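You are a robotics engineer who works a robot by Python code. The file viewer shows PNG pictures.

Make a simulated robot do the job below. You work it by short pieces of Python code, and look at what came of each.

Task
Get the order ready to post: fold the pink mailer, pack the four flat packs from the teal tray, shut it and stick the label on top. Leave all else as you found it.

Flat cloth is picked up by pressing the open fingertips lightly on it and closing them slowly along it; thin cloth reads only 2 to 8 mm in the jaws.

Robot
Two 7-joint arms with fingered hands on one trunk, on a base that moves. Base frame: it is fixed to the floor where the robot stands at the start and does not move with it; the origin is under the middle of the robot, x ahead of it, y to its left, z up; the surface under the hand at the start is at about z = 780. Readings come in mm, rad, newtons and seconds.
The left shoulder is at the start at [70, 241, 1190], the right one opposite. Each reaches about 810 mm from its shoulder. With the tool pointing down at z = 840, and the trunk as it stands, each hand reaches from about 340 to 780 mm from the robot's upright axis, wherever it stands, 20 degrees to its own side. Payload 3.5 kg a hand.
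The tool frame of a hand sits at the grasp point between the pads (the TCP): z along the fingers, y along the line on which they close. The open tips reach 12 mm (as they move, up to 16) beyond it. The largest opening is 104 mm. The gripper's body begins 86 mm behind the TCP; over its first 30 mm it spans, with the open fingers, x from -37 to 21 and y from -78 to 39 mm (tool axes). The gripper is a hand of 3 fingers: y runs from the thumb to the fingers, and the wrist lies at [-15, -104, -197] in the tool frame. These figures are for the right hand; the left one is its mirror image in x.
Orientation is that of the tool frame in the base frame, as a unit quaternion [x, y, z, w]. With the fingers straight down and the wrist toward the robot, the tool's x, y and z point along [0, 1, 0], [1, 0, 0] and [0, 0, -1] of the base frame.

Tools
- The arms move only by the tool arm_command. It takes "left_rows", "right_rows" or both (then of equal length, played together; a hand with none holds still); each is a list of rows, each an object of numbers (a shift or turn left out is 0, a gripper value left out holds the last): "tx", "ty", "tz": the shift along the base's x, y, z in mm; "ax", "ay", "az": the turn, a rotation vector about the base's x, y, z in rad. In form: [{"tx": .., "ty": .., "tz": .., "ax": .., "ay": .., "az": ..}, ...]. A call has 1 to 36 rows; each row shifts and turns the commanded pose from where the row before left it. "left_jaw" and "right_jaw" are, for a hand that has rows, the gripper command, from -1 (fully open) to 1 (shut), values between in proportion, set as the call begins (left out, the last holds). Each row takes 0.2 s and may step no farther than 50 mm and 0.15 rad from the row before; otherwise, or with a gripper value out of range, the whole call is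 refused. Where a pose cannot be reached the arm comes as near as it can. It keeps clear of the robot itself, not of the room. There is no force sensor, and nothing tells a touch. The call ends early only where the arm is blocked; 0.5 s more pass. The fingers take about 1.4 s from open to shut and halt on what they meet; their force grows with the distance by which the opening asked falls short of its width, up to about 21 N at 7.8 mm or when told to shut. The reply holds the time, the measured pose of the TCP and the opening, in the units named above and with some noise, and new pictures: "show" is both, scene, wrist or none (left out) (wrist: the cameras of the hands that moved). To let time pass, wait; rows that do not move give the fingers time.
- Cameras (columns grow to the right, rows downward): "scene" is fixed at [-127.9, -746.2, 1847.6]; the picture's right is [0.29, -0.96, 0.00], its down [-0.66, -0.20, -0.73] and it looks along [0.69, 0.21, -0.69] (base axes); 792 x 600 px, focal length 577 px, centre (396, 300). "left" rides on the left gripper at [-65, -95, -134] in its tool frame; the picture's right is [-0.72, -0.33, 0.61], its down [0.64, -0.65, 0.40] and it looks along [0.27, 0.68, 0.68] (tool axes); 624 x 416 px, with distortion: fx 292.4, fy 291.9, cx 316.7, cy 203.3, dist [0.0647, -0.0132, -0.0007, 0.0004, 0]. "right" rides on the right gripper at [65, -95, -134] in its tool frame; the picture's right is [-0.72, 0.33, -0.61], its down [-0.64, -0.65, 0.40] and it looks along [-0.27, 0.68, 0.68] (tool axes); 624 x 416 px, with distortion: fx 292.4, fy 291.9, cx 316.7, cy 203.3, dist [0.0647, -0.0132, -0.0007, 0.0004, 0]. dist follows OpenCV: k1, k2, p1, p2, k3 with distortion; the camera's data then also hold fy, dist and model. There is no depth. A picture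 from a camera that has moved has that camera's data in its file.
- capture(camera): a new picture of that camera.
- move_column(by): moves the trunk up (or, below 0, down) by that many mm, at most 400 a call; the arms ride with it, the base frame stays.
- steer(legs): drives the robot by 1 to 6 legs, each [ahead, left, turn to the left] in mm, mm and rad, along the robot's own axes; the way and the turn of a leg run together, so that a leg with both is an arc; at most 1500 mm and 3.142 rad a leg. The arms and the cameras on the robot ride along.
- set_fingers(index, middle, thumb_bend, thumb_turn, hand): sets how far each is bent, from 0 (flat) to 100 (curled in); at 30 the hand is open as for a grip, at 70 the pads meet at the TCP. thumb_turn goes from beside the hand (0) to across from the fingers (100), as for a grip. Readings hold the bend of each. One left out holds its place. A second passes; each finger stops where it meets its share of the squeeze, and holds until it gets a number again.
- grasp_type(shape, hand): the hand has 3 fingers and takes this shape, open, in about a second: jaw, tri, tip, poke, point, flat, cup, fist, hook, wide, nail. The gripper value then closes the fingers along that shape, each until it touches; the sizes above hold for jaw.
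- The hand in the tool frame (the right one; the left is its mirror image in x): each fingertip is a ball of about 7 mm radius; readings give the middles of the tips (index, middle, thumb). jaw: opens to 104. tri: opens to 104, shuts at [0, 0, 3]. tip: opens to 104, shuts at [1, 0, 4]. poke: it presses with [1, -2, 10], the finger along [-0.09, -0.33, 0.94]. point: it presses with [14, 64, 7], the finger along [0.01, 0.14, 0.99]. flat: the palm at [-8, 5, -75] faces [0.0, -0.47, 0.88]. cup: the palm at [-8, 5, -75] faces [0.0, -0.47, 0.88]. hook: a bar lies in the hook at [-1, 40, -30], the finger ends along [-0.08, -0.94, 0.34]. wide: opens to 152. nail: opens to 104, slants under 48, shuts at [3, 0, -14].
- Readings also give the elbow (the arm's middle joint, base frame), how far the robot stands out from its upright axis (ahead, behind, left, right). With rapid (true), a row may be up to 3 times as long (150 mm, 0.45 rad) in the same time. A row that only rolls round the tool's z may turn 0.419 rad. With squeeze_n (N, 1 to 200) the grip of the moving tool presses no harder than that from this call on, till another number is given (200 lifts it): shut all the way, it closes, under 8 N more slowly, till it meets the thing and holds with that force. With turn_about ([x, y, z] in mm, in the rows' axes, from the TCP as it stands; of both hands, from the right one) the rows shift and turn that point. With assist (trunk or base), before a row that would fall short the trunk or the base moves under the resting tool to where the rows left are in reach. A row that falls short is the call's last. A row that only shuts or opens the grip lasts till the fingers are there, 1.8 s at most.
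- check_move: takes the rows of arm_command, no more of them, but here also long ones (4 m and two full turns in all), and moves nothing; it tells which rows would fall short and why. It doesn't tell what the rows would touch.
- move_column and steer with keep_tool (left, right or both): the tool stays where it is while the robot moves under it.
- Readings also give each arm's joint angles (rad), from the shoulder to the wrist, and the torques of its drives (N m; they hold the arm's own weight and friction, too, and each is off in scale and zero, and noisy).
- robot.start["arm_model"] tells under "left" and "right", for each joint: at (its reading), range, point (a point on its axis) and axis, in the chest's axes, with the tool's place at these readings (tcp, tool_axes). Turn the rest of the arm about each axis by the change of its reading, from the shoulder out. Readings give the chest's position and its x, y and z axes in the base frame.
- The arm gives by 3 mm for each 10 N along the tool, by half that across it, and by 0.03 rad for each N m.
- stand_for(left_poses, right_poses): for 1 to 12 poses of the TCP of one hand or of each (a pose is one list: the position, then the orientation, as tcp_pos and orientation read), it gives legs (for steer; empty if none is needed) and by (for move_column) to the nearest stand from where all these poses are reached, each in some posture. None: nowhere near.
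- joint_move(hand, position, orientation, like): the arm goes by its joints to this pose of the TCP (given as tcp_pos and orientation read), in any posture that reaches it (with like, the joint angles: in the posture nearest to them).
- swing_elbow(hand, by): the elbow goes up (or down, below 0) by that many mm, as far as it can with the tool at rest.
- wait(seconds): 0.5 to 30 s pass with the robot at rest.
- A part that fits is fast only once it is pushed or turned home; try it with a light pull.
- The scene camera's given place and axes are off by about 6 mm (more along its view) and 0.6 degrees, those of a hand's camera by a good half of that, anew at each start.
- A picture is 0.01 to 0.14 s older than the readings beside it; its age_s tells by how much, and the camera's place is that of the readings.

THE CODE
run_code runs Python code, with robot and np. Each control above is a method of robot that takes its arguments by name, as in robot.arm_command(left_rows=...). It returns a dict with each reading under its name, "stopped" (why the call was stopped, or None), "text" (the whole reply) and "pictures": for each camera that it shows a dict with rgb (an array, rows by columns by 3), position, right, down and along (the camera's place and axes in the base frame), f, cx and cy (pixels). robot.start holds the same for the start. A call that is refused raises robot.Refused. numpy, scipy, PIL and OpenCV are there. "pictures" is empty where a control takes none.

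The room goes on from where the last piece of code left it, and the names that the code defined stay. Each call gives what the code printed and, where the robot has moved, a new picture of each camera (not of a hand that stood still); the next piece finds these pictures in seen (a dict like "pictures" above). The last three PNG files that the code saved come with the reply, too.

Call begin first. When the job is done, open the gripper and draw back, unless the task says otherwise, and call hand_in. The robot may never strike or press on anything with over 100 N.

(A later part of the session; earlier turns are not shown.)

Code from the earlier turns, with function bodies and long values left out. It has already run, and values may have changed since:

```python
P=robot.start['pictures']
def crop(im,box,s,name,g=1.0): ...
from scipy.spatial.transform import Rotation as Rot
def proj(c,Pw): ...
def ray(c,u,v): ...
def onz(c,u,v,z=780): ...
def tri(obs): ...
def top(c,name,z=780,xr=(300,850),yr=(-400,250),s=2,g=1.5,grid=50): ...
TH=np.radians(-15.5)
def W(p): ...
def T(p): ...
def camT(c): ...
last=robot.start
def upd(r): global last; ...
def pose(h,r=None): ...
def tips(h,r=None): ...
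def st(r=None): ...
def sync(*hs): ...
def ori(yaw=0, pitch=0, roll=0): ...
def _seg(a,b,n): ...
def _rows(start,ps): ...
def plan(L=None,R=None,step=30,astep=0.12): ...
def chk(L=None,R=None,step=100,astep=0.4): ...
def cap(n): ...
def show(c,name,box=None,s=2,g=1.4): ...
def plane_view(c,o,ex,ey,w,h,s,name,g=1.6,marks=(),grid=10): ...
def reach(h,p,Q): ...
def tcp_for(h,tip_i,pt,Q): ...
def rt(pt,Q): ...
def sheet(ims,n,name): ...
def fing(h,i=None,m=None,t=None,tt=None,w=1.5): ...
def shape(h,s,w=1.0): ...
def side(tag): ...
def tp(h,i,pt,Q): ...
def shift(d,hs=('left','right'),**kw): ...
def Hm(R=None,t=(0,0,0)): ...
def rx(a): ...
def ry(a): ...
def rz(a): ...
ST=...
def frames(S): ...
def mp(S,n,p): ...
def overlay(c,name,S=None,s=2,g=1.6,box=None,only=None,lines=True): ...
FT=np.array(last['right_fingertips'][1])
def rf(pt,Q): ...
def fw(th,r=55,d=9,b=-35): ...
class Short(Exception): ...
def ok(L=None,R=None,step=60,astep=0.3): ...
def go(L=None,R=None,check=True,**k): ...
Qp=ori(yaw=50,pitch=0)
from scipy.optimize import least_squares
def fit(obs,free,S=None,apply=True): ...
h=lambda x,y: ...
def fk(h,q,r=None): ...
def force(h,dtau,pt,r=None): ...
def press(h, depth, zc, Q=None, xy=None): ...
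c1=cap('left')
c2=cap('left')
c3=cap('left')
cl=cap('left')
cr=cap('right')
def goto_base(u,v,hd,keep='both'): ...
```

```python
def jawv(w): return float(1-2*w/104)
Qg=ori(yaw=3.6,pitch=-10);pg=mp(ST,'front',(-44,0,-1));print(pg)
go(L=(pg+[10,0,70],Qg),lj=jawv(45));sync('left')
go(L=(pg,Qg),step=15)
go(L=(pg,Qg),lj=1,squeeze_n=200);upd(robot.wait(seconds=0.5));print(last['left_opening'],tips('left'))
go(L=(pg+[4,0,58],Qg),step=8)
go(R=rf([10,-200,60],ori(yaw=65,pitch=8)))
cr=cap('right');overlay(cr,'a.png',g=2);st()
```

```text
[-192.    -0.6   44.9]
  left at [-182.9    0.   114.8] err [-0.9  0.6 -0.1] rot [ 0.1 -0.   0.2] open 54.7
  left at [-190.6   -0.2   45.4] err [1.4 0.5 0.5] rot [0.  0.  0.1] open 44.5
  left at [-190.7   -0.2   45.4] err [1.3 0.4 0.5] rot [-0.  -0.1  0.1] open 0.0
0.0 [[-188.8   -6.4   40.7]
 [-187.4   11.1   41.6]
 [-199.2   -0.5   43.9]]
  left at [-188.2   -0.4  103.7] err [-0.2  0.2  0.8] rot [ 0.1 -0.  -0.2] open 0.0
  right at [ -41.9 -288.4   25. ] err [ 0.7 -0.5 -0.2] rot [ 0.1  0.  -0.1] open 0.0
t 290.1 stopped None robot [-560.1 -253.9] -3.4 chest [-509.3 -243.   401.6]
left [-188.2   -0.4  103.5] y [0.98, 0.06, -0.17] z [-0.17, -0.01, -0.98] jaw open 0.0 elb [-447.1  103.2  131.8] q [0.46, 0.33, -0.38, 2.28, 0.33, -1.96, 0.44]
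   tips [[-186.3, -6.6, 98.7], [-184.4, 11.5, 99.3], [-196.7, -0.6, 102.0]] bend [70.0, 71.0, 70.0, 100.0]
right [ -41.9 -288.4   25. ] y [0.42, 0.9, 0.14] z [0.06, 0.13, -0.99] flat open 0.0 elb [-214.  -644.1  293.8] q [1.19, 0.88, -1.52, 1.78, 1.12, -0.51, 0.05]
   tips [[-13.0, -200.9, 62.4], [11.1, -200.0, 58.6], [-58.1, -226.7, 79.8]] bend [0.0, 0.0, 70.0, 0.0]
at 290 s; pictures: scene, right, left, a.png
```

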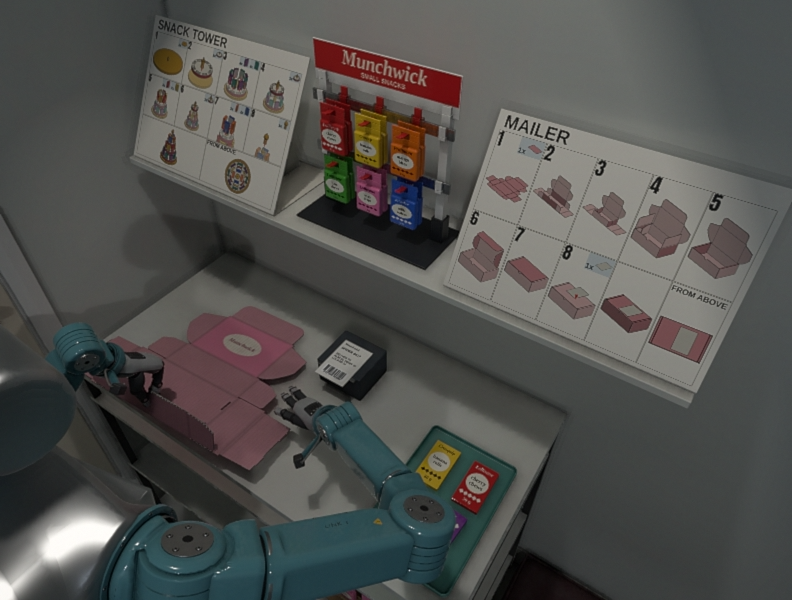

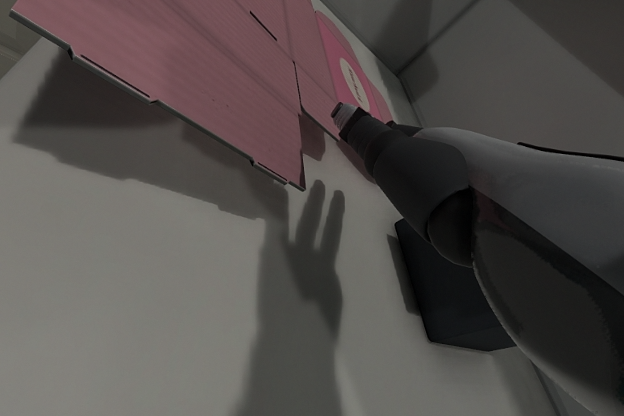

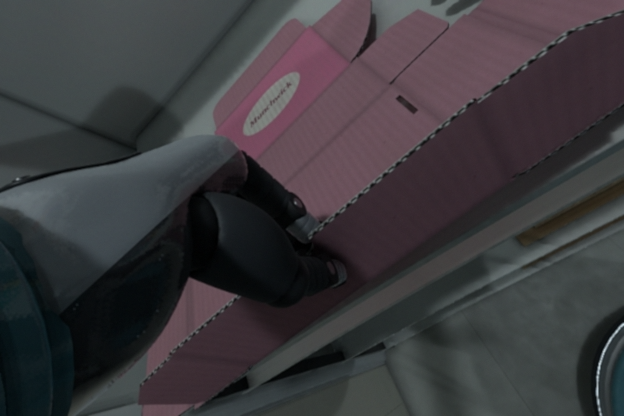

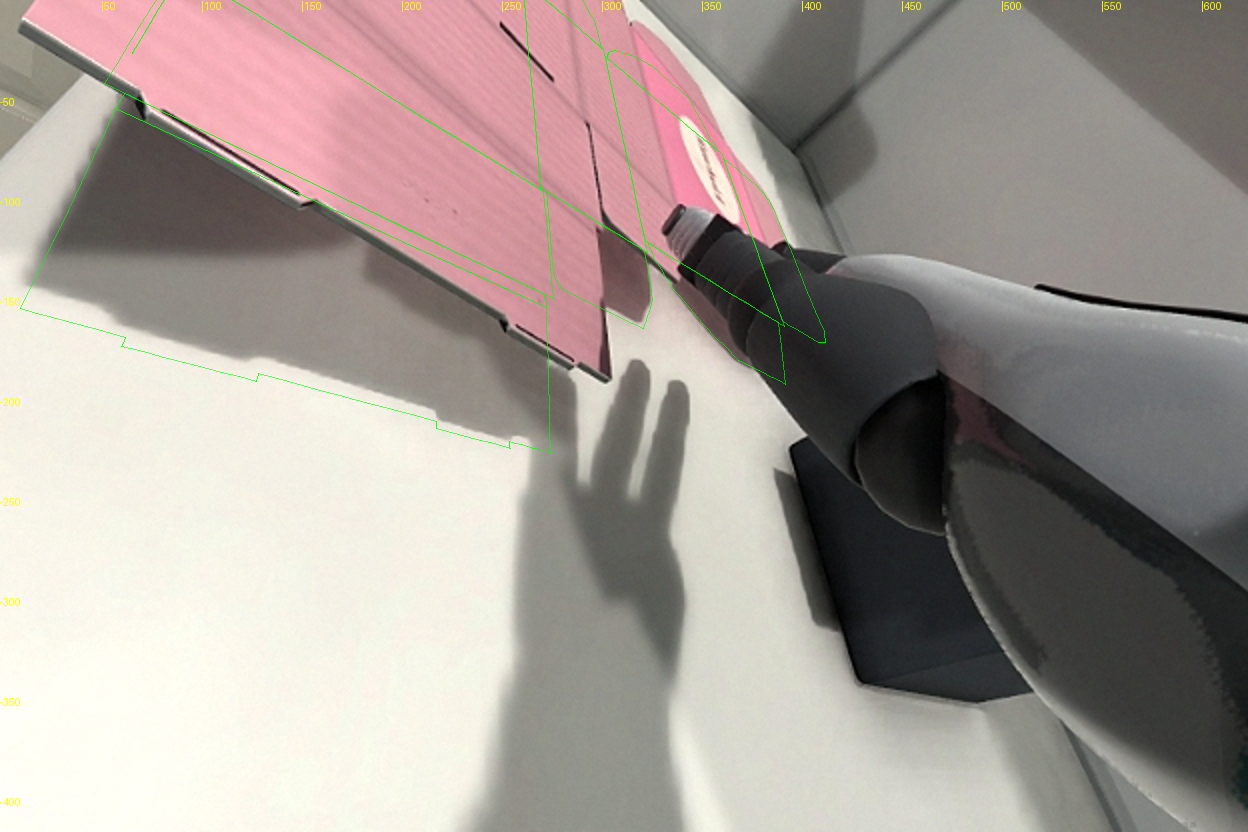

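```python
_fr=frames
def frames(S):
    F=_fr(dict(S,u=0,v=0,z=0,yaw=0));B=Hm(rz(S['yaw'])*ry(S.get('pitch',0))*rx(S.get('roll',0)),(S['u'],S['v'],S['z']))
    return {k:B@M for k,M in F.items()}
ST.update(pitch=0,roll=0);ST0=dict(ST)
cl=cap('left')
o=fit([(cr,'ir',(64,-70),h(610,378)),(cr,'ir',(-64,-70),h(22,22)),(cr,'ebr',(3,0),h(588,123)),(cr,'sr',(71,-72),h(603,228)),
  (cl,'ebr',(3,0),(391,81)),(cl,'fr',(2,0),(352,60)),(cl,'lid',(135,-102),(305,26)),(cl,'ebr',(55,-65),(419,10)),(cl,'efl',(-67,39),(163,360)),(cl,'tuck',(65,77),(213,110))],['u','v','z','yaw','pitch','roll','back','lid'],S=dict(ST,z=48,pitch=9),apply=False)
S1=dict(ST,**o);overlay(cl,'a.png',S1);overlay(cr,'b.png',S1,g=2)
for n,p in (('fr',(5,-12)),('fr',(35,-46)),('fr',(61,-62)),('fr',(107,-62)),('lid',(0,-102)),('lid',(135,-102)),('ebr',(55,-65)),('ebr',(67,-39)),('ir',(64,-70))):print(n,p,mp(S1,n,p))
```

```text
{'u': -128.1, 'v': 7.6, 'z': 38.3, 'yaw': 1.6, 'pitch': 7.4, 'roll': -3.3, 'back': -3.3, 'lid': 8.8} res [  3.4  -0.9  -0.    0.2  -2.    5.4  -0.7   1.5  -2.    3.3   0.3   5.4   1.7  -6.8  -0.4  -2.7  -1.6  11.3   5.5 -12.9]
fr (5, -12) [  19.6 -102.3   22.5]
fr (35, -46) [  50.7 -135.3   23.5]
fr (61, -62) [  77.3 -150.4   23.5]
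fr (107, -62) [ 123.2 -148.8   22. ]
lid (0, -102) [ 14.1 -90.5  22. ]
lid (135, -102) [149.  -86.   17.5]
ebr (55, -65) [   1.1 -165.3   29.2]
ebr (67, -39) [  11.9 -139.    25.5]
ir (64, -70) [ -55.4 -252.5   45. ]
at 290 s; pictures: a.png, b.png
```

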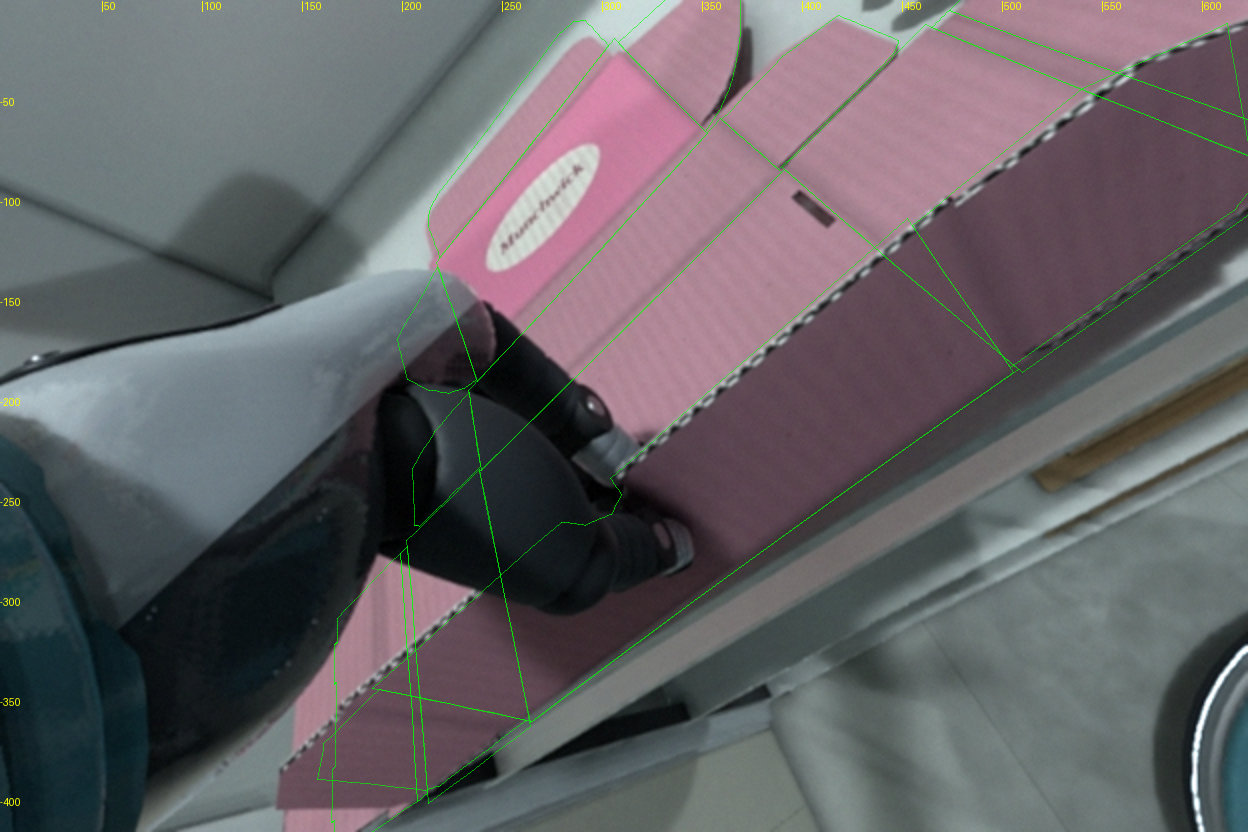

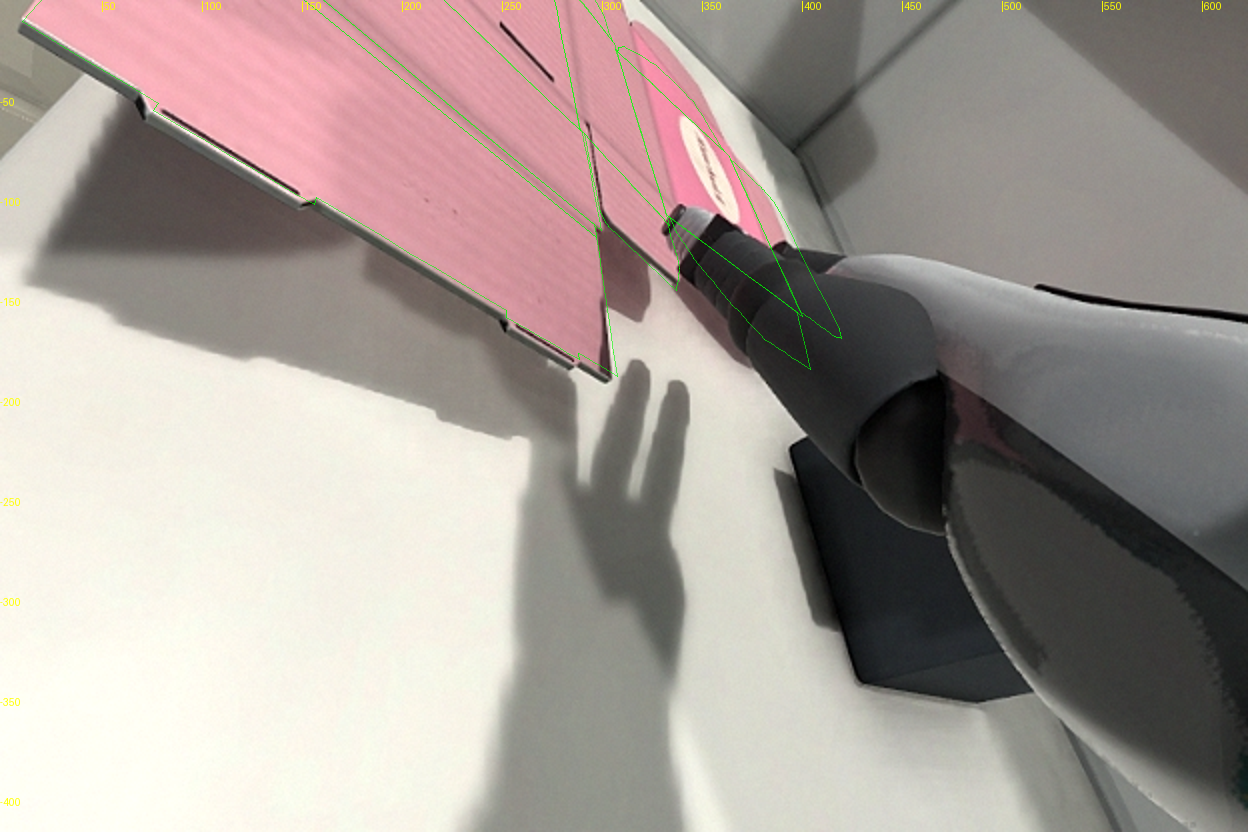

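```python
go(L=(pg+[12,0,88],ori(yaw=3.6,pitch=-13)),step=8)
Qu=ori(yaw=78,pitch=8)
go(R=[rf([30,-195,55],Qu)]);sync('right')
go(R=[rf([30,-195,10],Qu)],step=12)
go(R=[rf([42,-150,10],Qu)],step=10);print(tips('right'))
show(cap('right'),'a.png',g=2);show(cap('scene'),'b.png',box=(150,280,400,480),s=5,g=1.7)
```

```text
left at [-178.2    0.8  133.3] err [1.8 1.4 0.4] rot [-0.1 -0.1 -0.3] open 0.0
  right at [  -2.2 -292.2   23.5] err [-0.8  0.2  3.3] rot [-0.1  0.4  0. ] open 0.0
  right at [  -2.7 -293.1  -27.3] err [-1.3 -0.7 -2.5] rot [ 0.1 -0.1  0.1] open 0.0
  right at [  10.1 -247.7  -26.2] err [-0.4 -0.3 -1.4] rot [ 0.1 -0.2  0.1] open 0.0
[[  18.2 -156.    11.4]
 [  41.4 -149.6    7.6]
 [ -19.9 -191.4   28.6]]
at 295 s; pictures: scene, right, left, a.png, b.png
```

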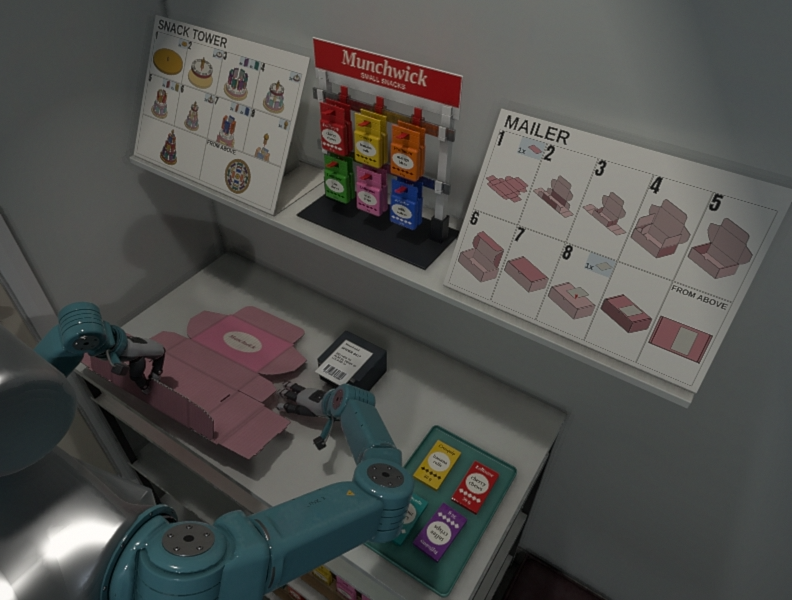

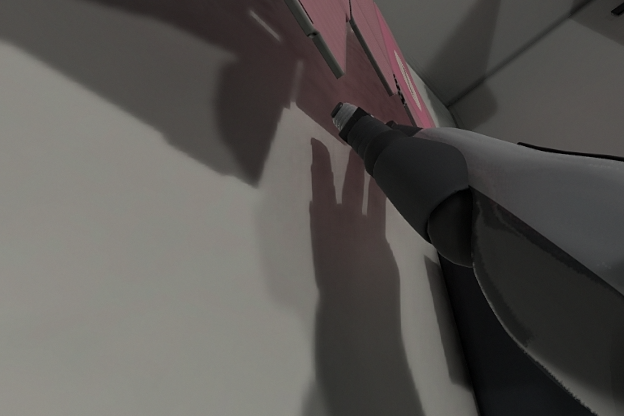

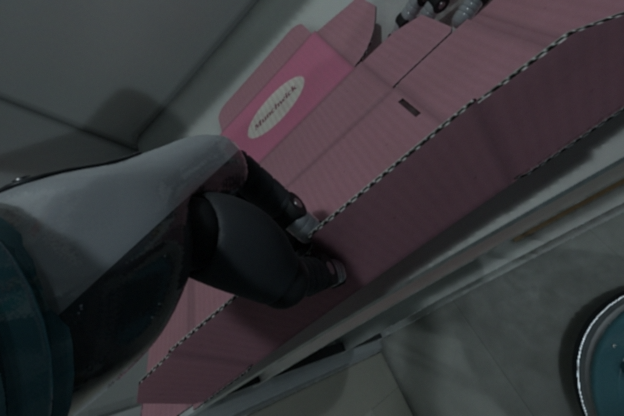

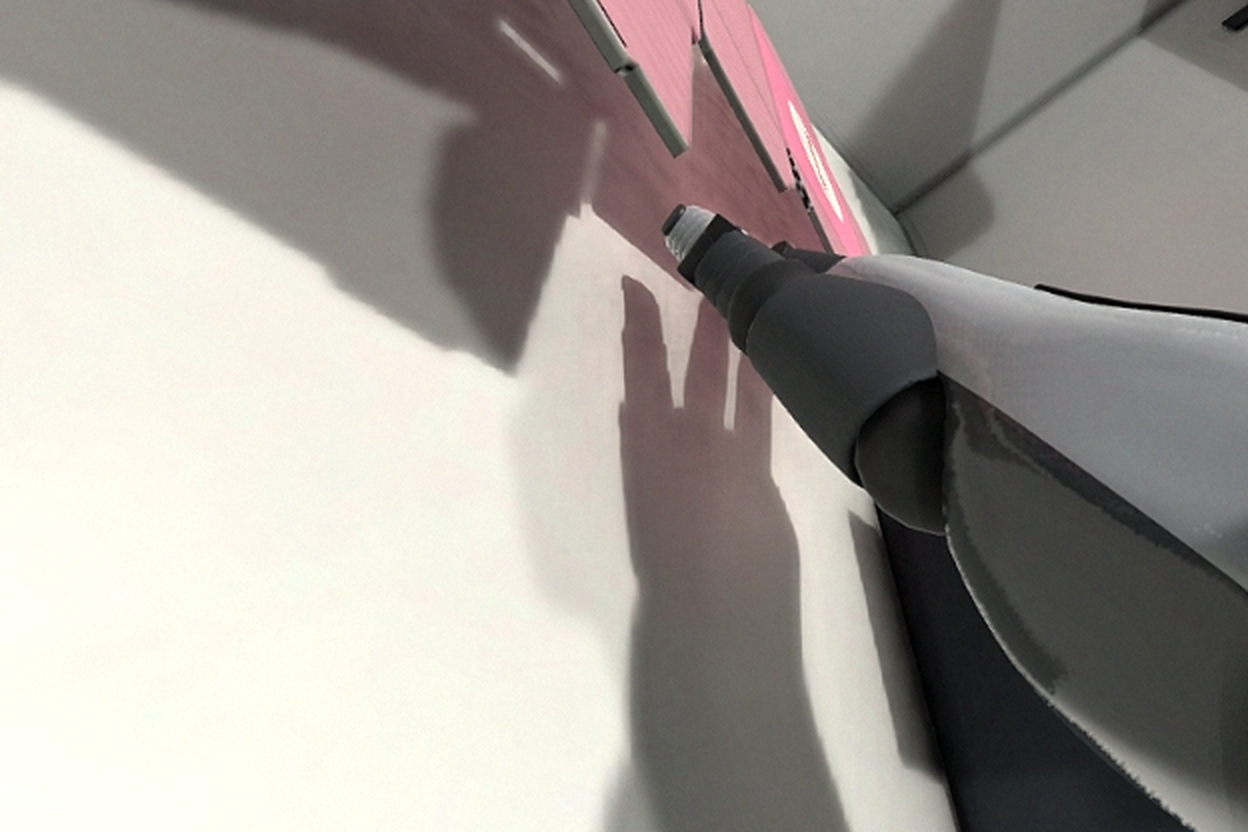

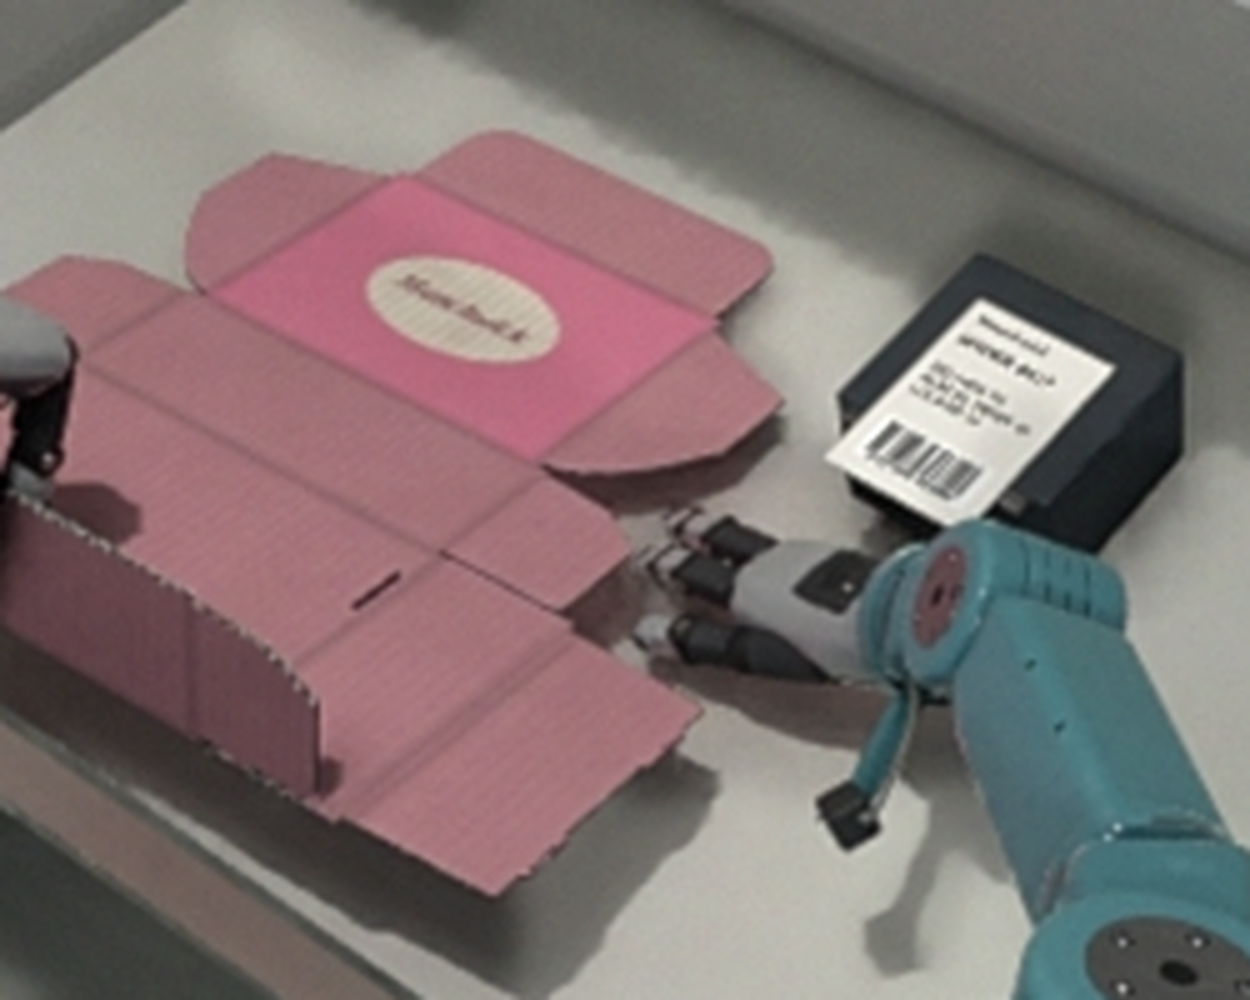

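```python
go(R=[rf([52,-120,11],Qu),rf([57,-85,11],Qu)],step=10)
go(L=[(pg+[4,0,40],Qg),(pg+[0,0,1],Qg)],step=8)
go(L=(None,None),lj=jawv(50));upd(robot.wait(seconds=0.5))
go(L=(pg+[12,0,75],Qg),step=15)
go(L=([-120,45,110],ori(yaw=-55)),lj=-1)
cl=cap('left');overlay(cl,'a.png',dict(ST0));show(cap('scene'),'b.png',box=(50,280,400,500),s=4,g=1.7)
```

```text
right at [  26.5 -184.1  -27.4] err [ 1.  -1.7 -3.6] rot [ 0. -0.  0.] open 0.0
  left at [-191.3   -1.6   46.2] err [ 0.7 -1.   0.3] rot [-0.3 -0.  -0.1] open 0.0
  left at [-191.4   -1.5   45.8] err [ 0.6 -0.9 -0.1] rot [-0.3  0.1 -0.1] open 49.8
  left at [-180.9    0.   120.4] err [-0.9  0.7  0.5] rot [-0.3 -0.  -0.1] open 50.0
  left at [-119.7   45.7  110.1] err [0.3 0.7 0.1] rot [ 0.   0.  -0.2] open 97.7
  !! left elbow [-423.   208.7  217.4]
at 307 s; pictures: scene, right, left, a.png, b.png
```

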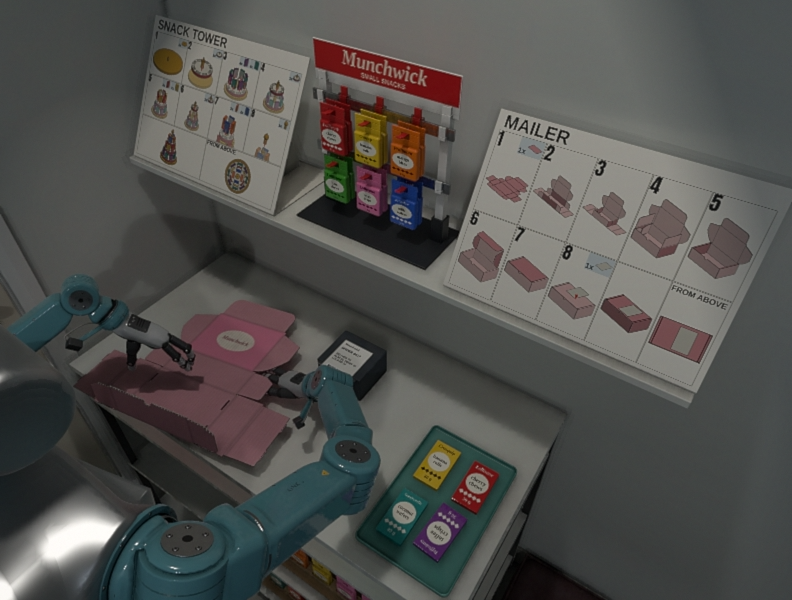

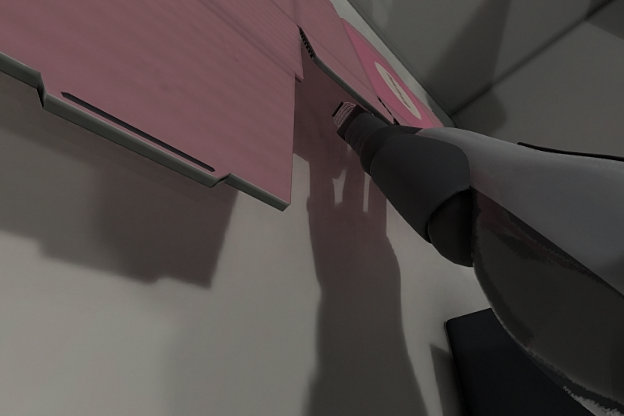

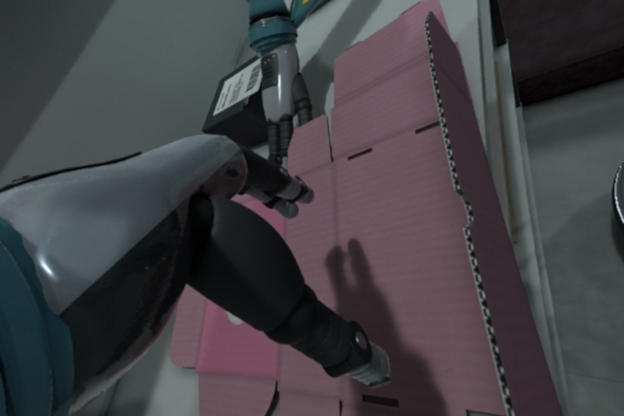

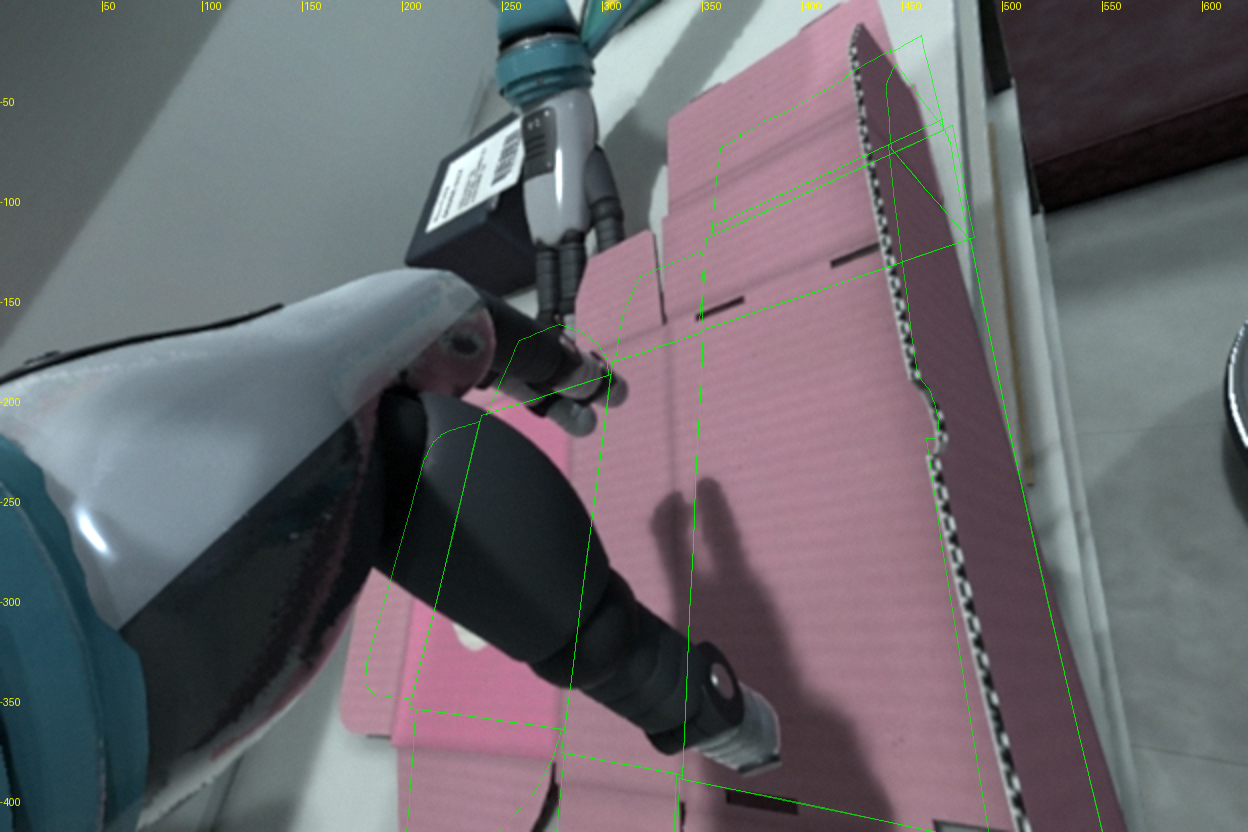

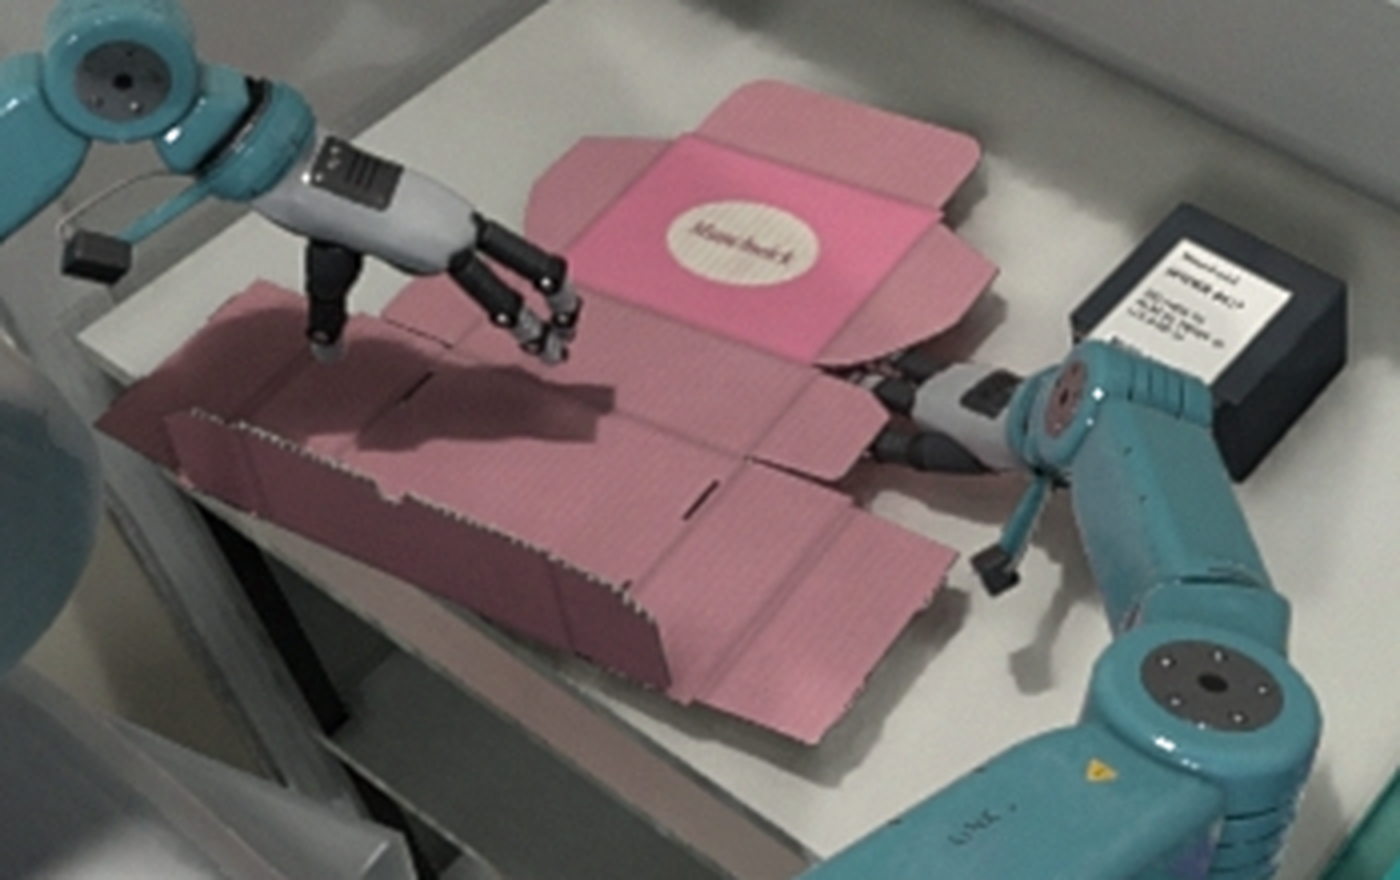

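```python
upd(robot.swing_elbow(hand='left',by=-35));sync('left')
go(L=([-118,32,60],ori(yaw=-65)));print(T(last['left_elbow']))
press('left',7,14)
cl=cap('left');overlay(cl,'a.png',dict(ST0,yaw=7));cr=cap('right');overlay(cr,'b.png',dict(ST0,yaw=7),g=2);show(cap('scene'),'c.png',box=(50,280,400,500),s=4,g=1.7)
```

```text
left at [-118.2   30.2   60.4] err [-0.2 -1.8  0.4] rot [ 0.  -0.  -0.2] open 97.7
[-413.8  165.9  180.7]
 press left [-115.8   32.    11.8] give [ 1.5 -1.2  4.8] F [  0.8  -1.1 -12.3] [30.0, 30.0, 34.0, 97.0]
at 315 s; pictures: scene, left, a.png, b.png, c.png
```

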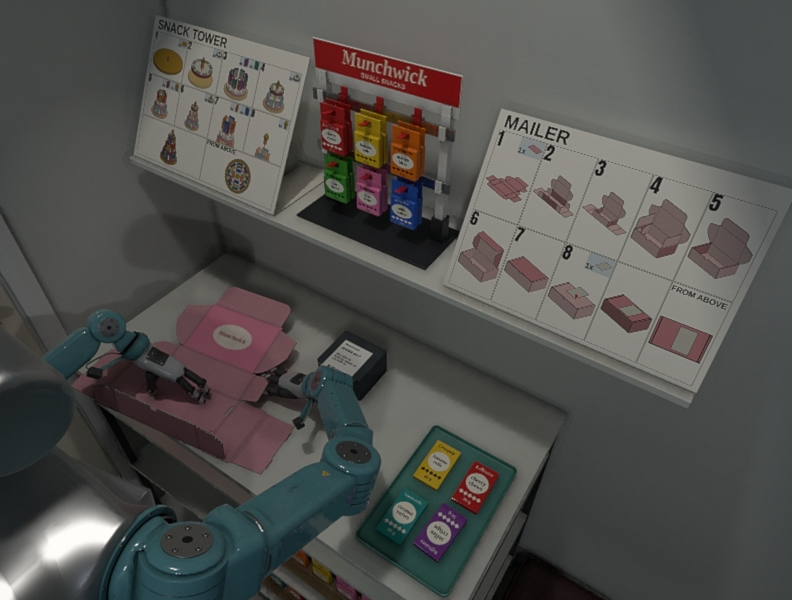

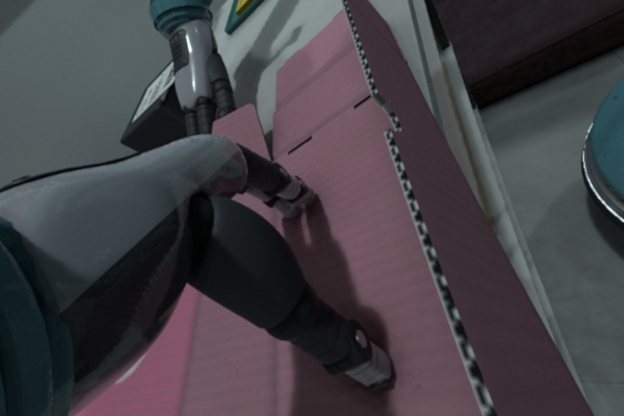

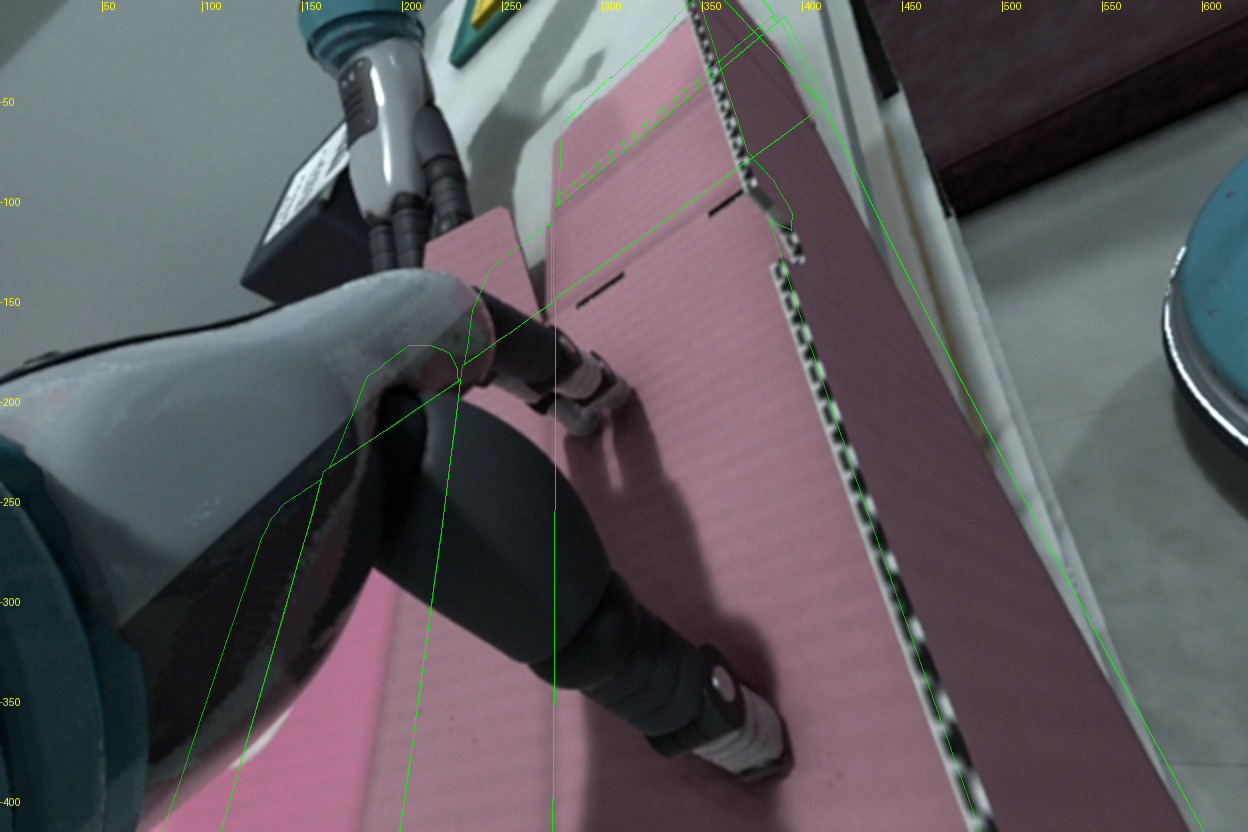

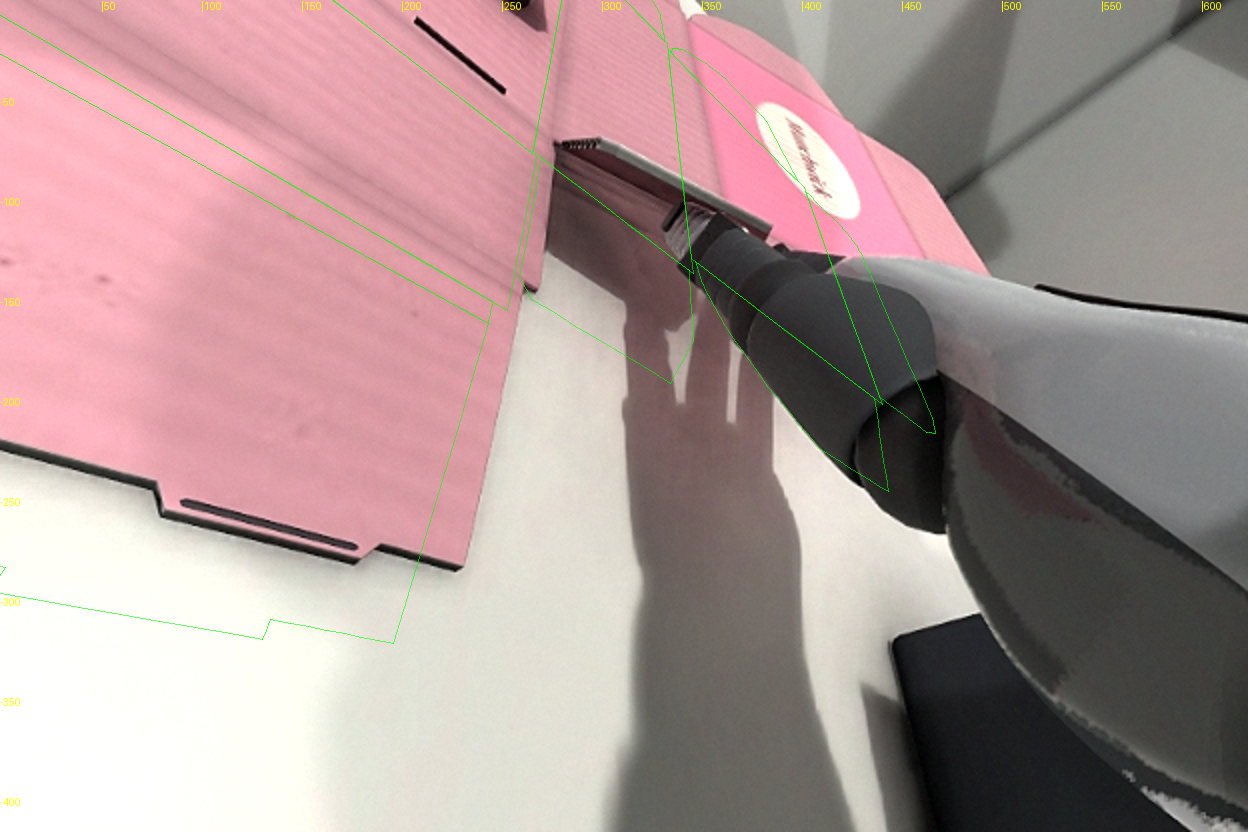

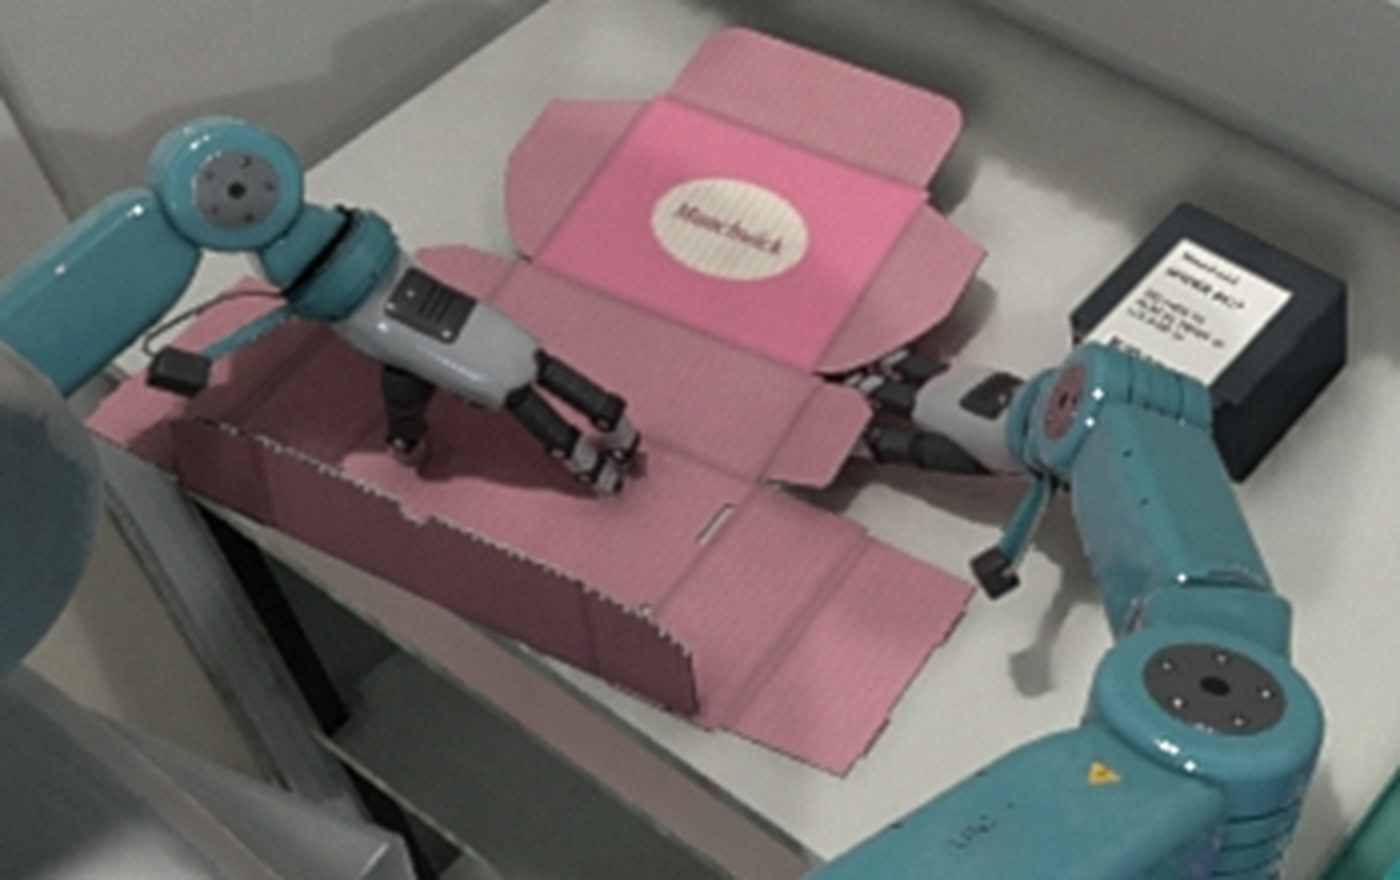

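```python
S00=dict(ST0,u=-1,v=0,yaw=-0.3,front=0,z=2)
q4=lambda x,y,o=(60,240),s=4:(x/s-.5+o[0],y/s-.5+o[1])
pts=[('il',(64,70),(443,297)),('il',(-64,70),(281,415)),('ir',(64,-70),(1072,659)),('ir',(-64,-70),(925,818)),('base',(69.5,113),(613,381)),('base',(69.5,-113),(880,537)),('base',(-69.5,113),(436,526)),('lid',(135,102),(848,208)),('lid',(135,-102),(1082,326))]
cs0=camT(P['scene'])
def adj(c,x):
    d=dict(c);Rm=Rot.from_rotvec(np.radians(x[:3]));d['position']=c['position']+x[3:]
    for k in('right','down','along'):d[k]=Rm.apply(c[k])
    return d
def res(x):
    c=adj(cs0,x);return np.concatenate([proj(c,mp(S00,n,p))-q4(*uv) for n,p,uv in pts]+[x[:3]/0.6*.5,x[3:]/6*.5])
XS=least_squares(res,np.zeros(6));print(XS.x.round(2).tolist(),XS.fun);XS=XS.x
_cap=cap
def cap(n):
    c=_cap(n);return adj(c,XS) if n=='scene' else c
cs=cap('scene');s4=lambda x,y:q4(x,y,(50,280),4)
ST.update(ST0)
fit([(cr,'ir',(64,-70),h(466,567)),(cr,'sr',(71,-72),h(540,288)),(cl,'ir',(64,-70),h(555,145)),(cl,'front',(-71.5,11),h(778,268)),(cs,'ir',(-64,-70),s4(846,775)),(cs,'ir',(64,-70),s4(975,590)),(cs,'lid',(135,102),s4(660,97)),(cs,'lid',(135,-102),s4(927,193)),(cs,'lid',(0,102),s4(533,260)),(cs,'lid',(0,-102),s4(815,372)),(cs,'sl',(71,72),s4(345,290))][:-1],['u','v','yaw','front','back','lid'],S=dict(ST,yaw=7,back=20))
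overlay(cs,'a.png',box=(50,240,400,500),s=4,g=1.7)
```

```text
[-0.33, -0.78, 0.34, 6.21, -5.18, 0.69] [ 0.1 -0.3 -0.  -0.   0.5 -0.4 -0.   0.4 -0.5  0.5  0.3  0.1  0.3 -0.6 -0.5  0.2 -0.2  0.1 -0.3 -0.6  0.3  0.5 -0.4  0.1]
{'u': -126.0, 'v': 17.1, 'yaw': 7.6, 'front': 97.2, 'back': 11.9, 'lid': 0.5} res [-0.4 -0.   0.2  0.6 -1.4  0.3 -0.2 -0.3 -2.6 -0.1 -0.6 -1.2  0.1 -0.5  0.1  0.4 -0.   0.3 -1.8  0.5]
at 315 s; pictures: a.png
```

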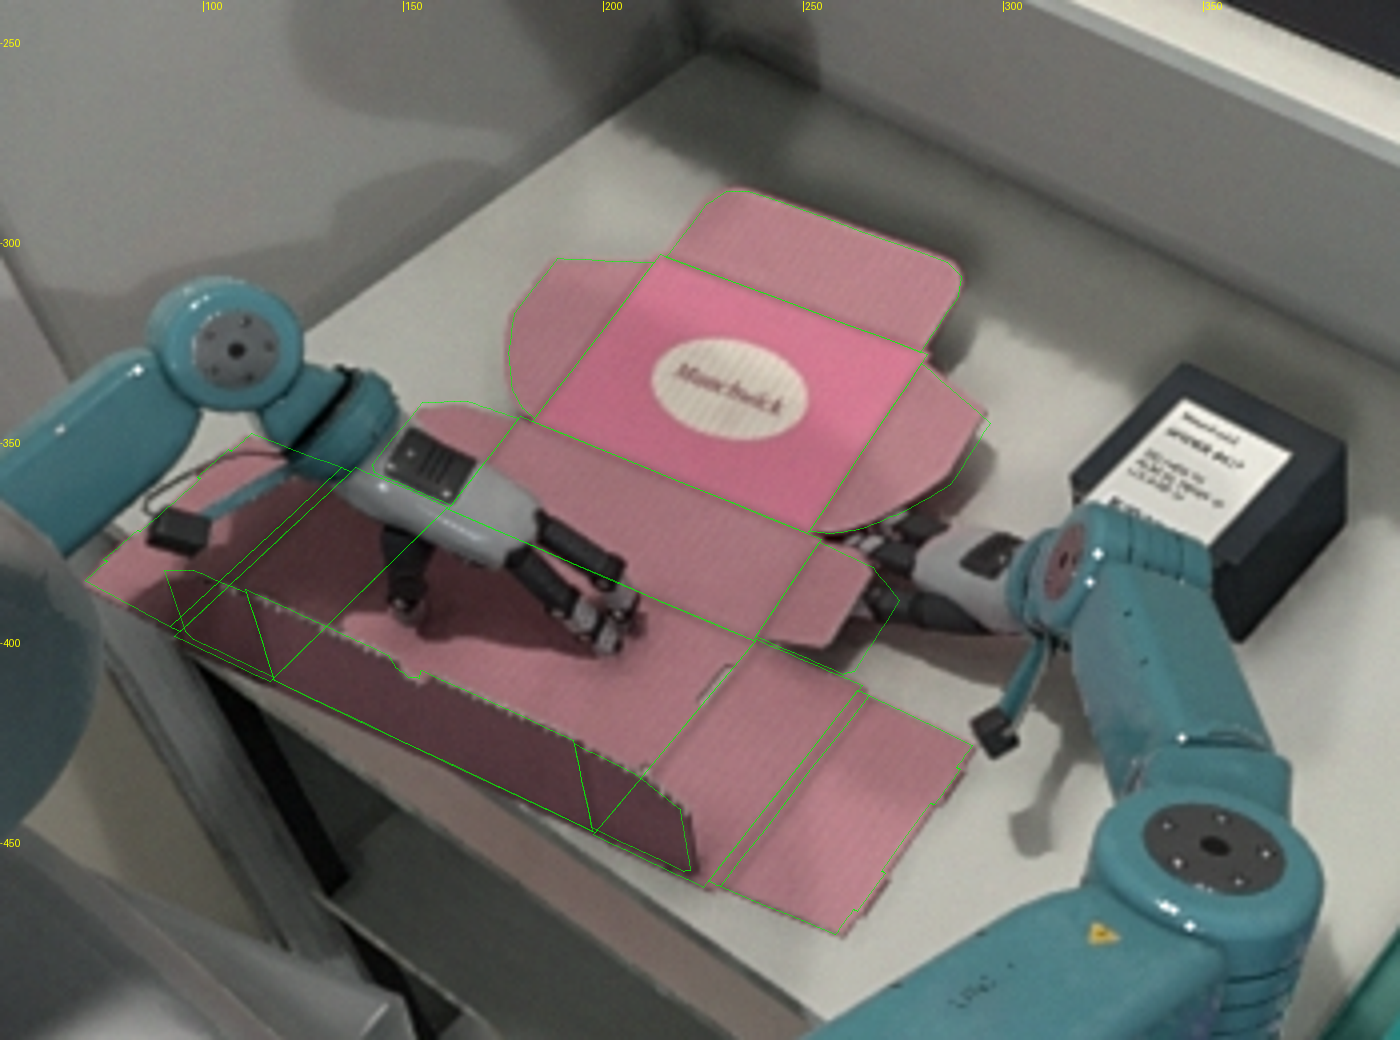

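```python
def bw(th,al,b,d): return mp(dict(ST,back=th,lid=0),'lid',(al,b,-d))
sync('right')
path=[rf(bw(16,33,-112,16),ori(yaw=78,pitch=9)),rf(bw(22,42,-95,16),ori(yaw=80,pitch=13)),rf(bw(30,50,-78,18),ori(yaw=84,pitch=18)),rf(bw(42,55,-72,22),ori(yaw=88,pitch=23))]
for p in path:print(p[0]+p[1].apply(FT),reach('right',*p))
go(R=path,step=8,astep=0.05)
cs=cap('scene');overlay(cs,'a.png',dict(ST,back=42),box=(50,240,400,500),s=4,g=1.7)
```

```text
[ 61.2 -70.9  14.8] (547, array([  16.8, -301.5,  156.5]))
[ 65.2 -53.2  29. ] (559, array([  27.3, -294.4,  154. ]))
[ 66.  -36.   46.4] (576, array([  43.9, -289.1,  149.7]))
[ 59.8 -30.7  69.5] (584, array([  55.2, -292.8,  150.2]))
  right at [  45.4 -120.9    9.3] err [-0.8 -1.2 -0.2] rot [-0.4  0.3 -0.4] open 0.0
at 319 s; pictures: scene, right, left, a.png
```

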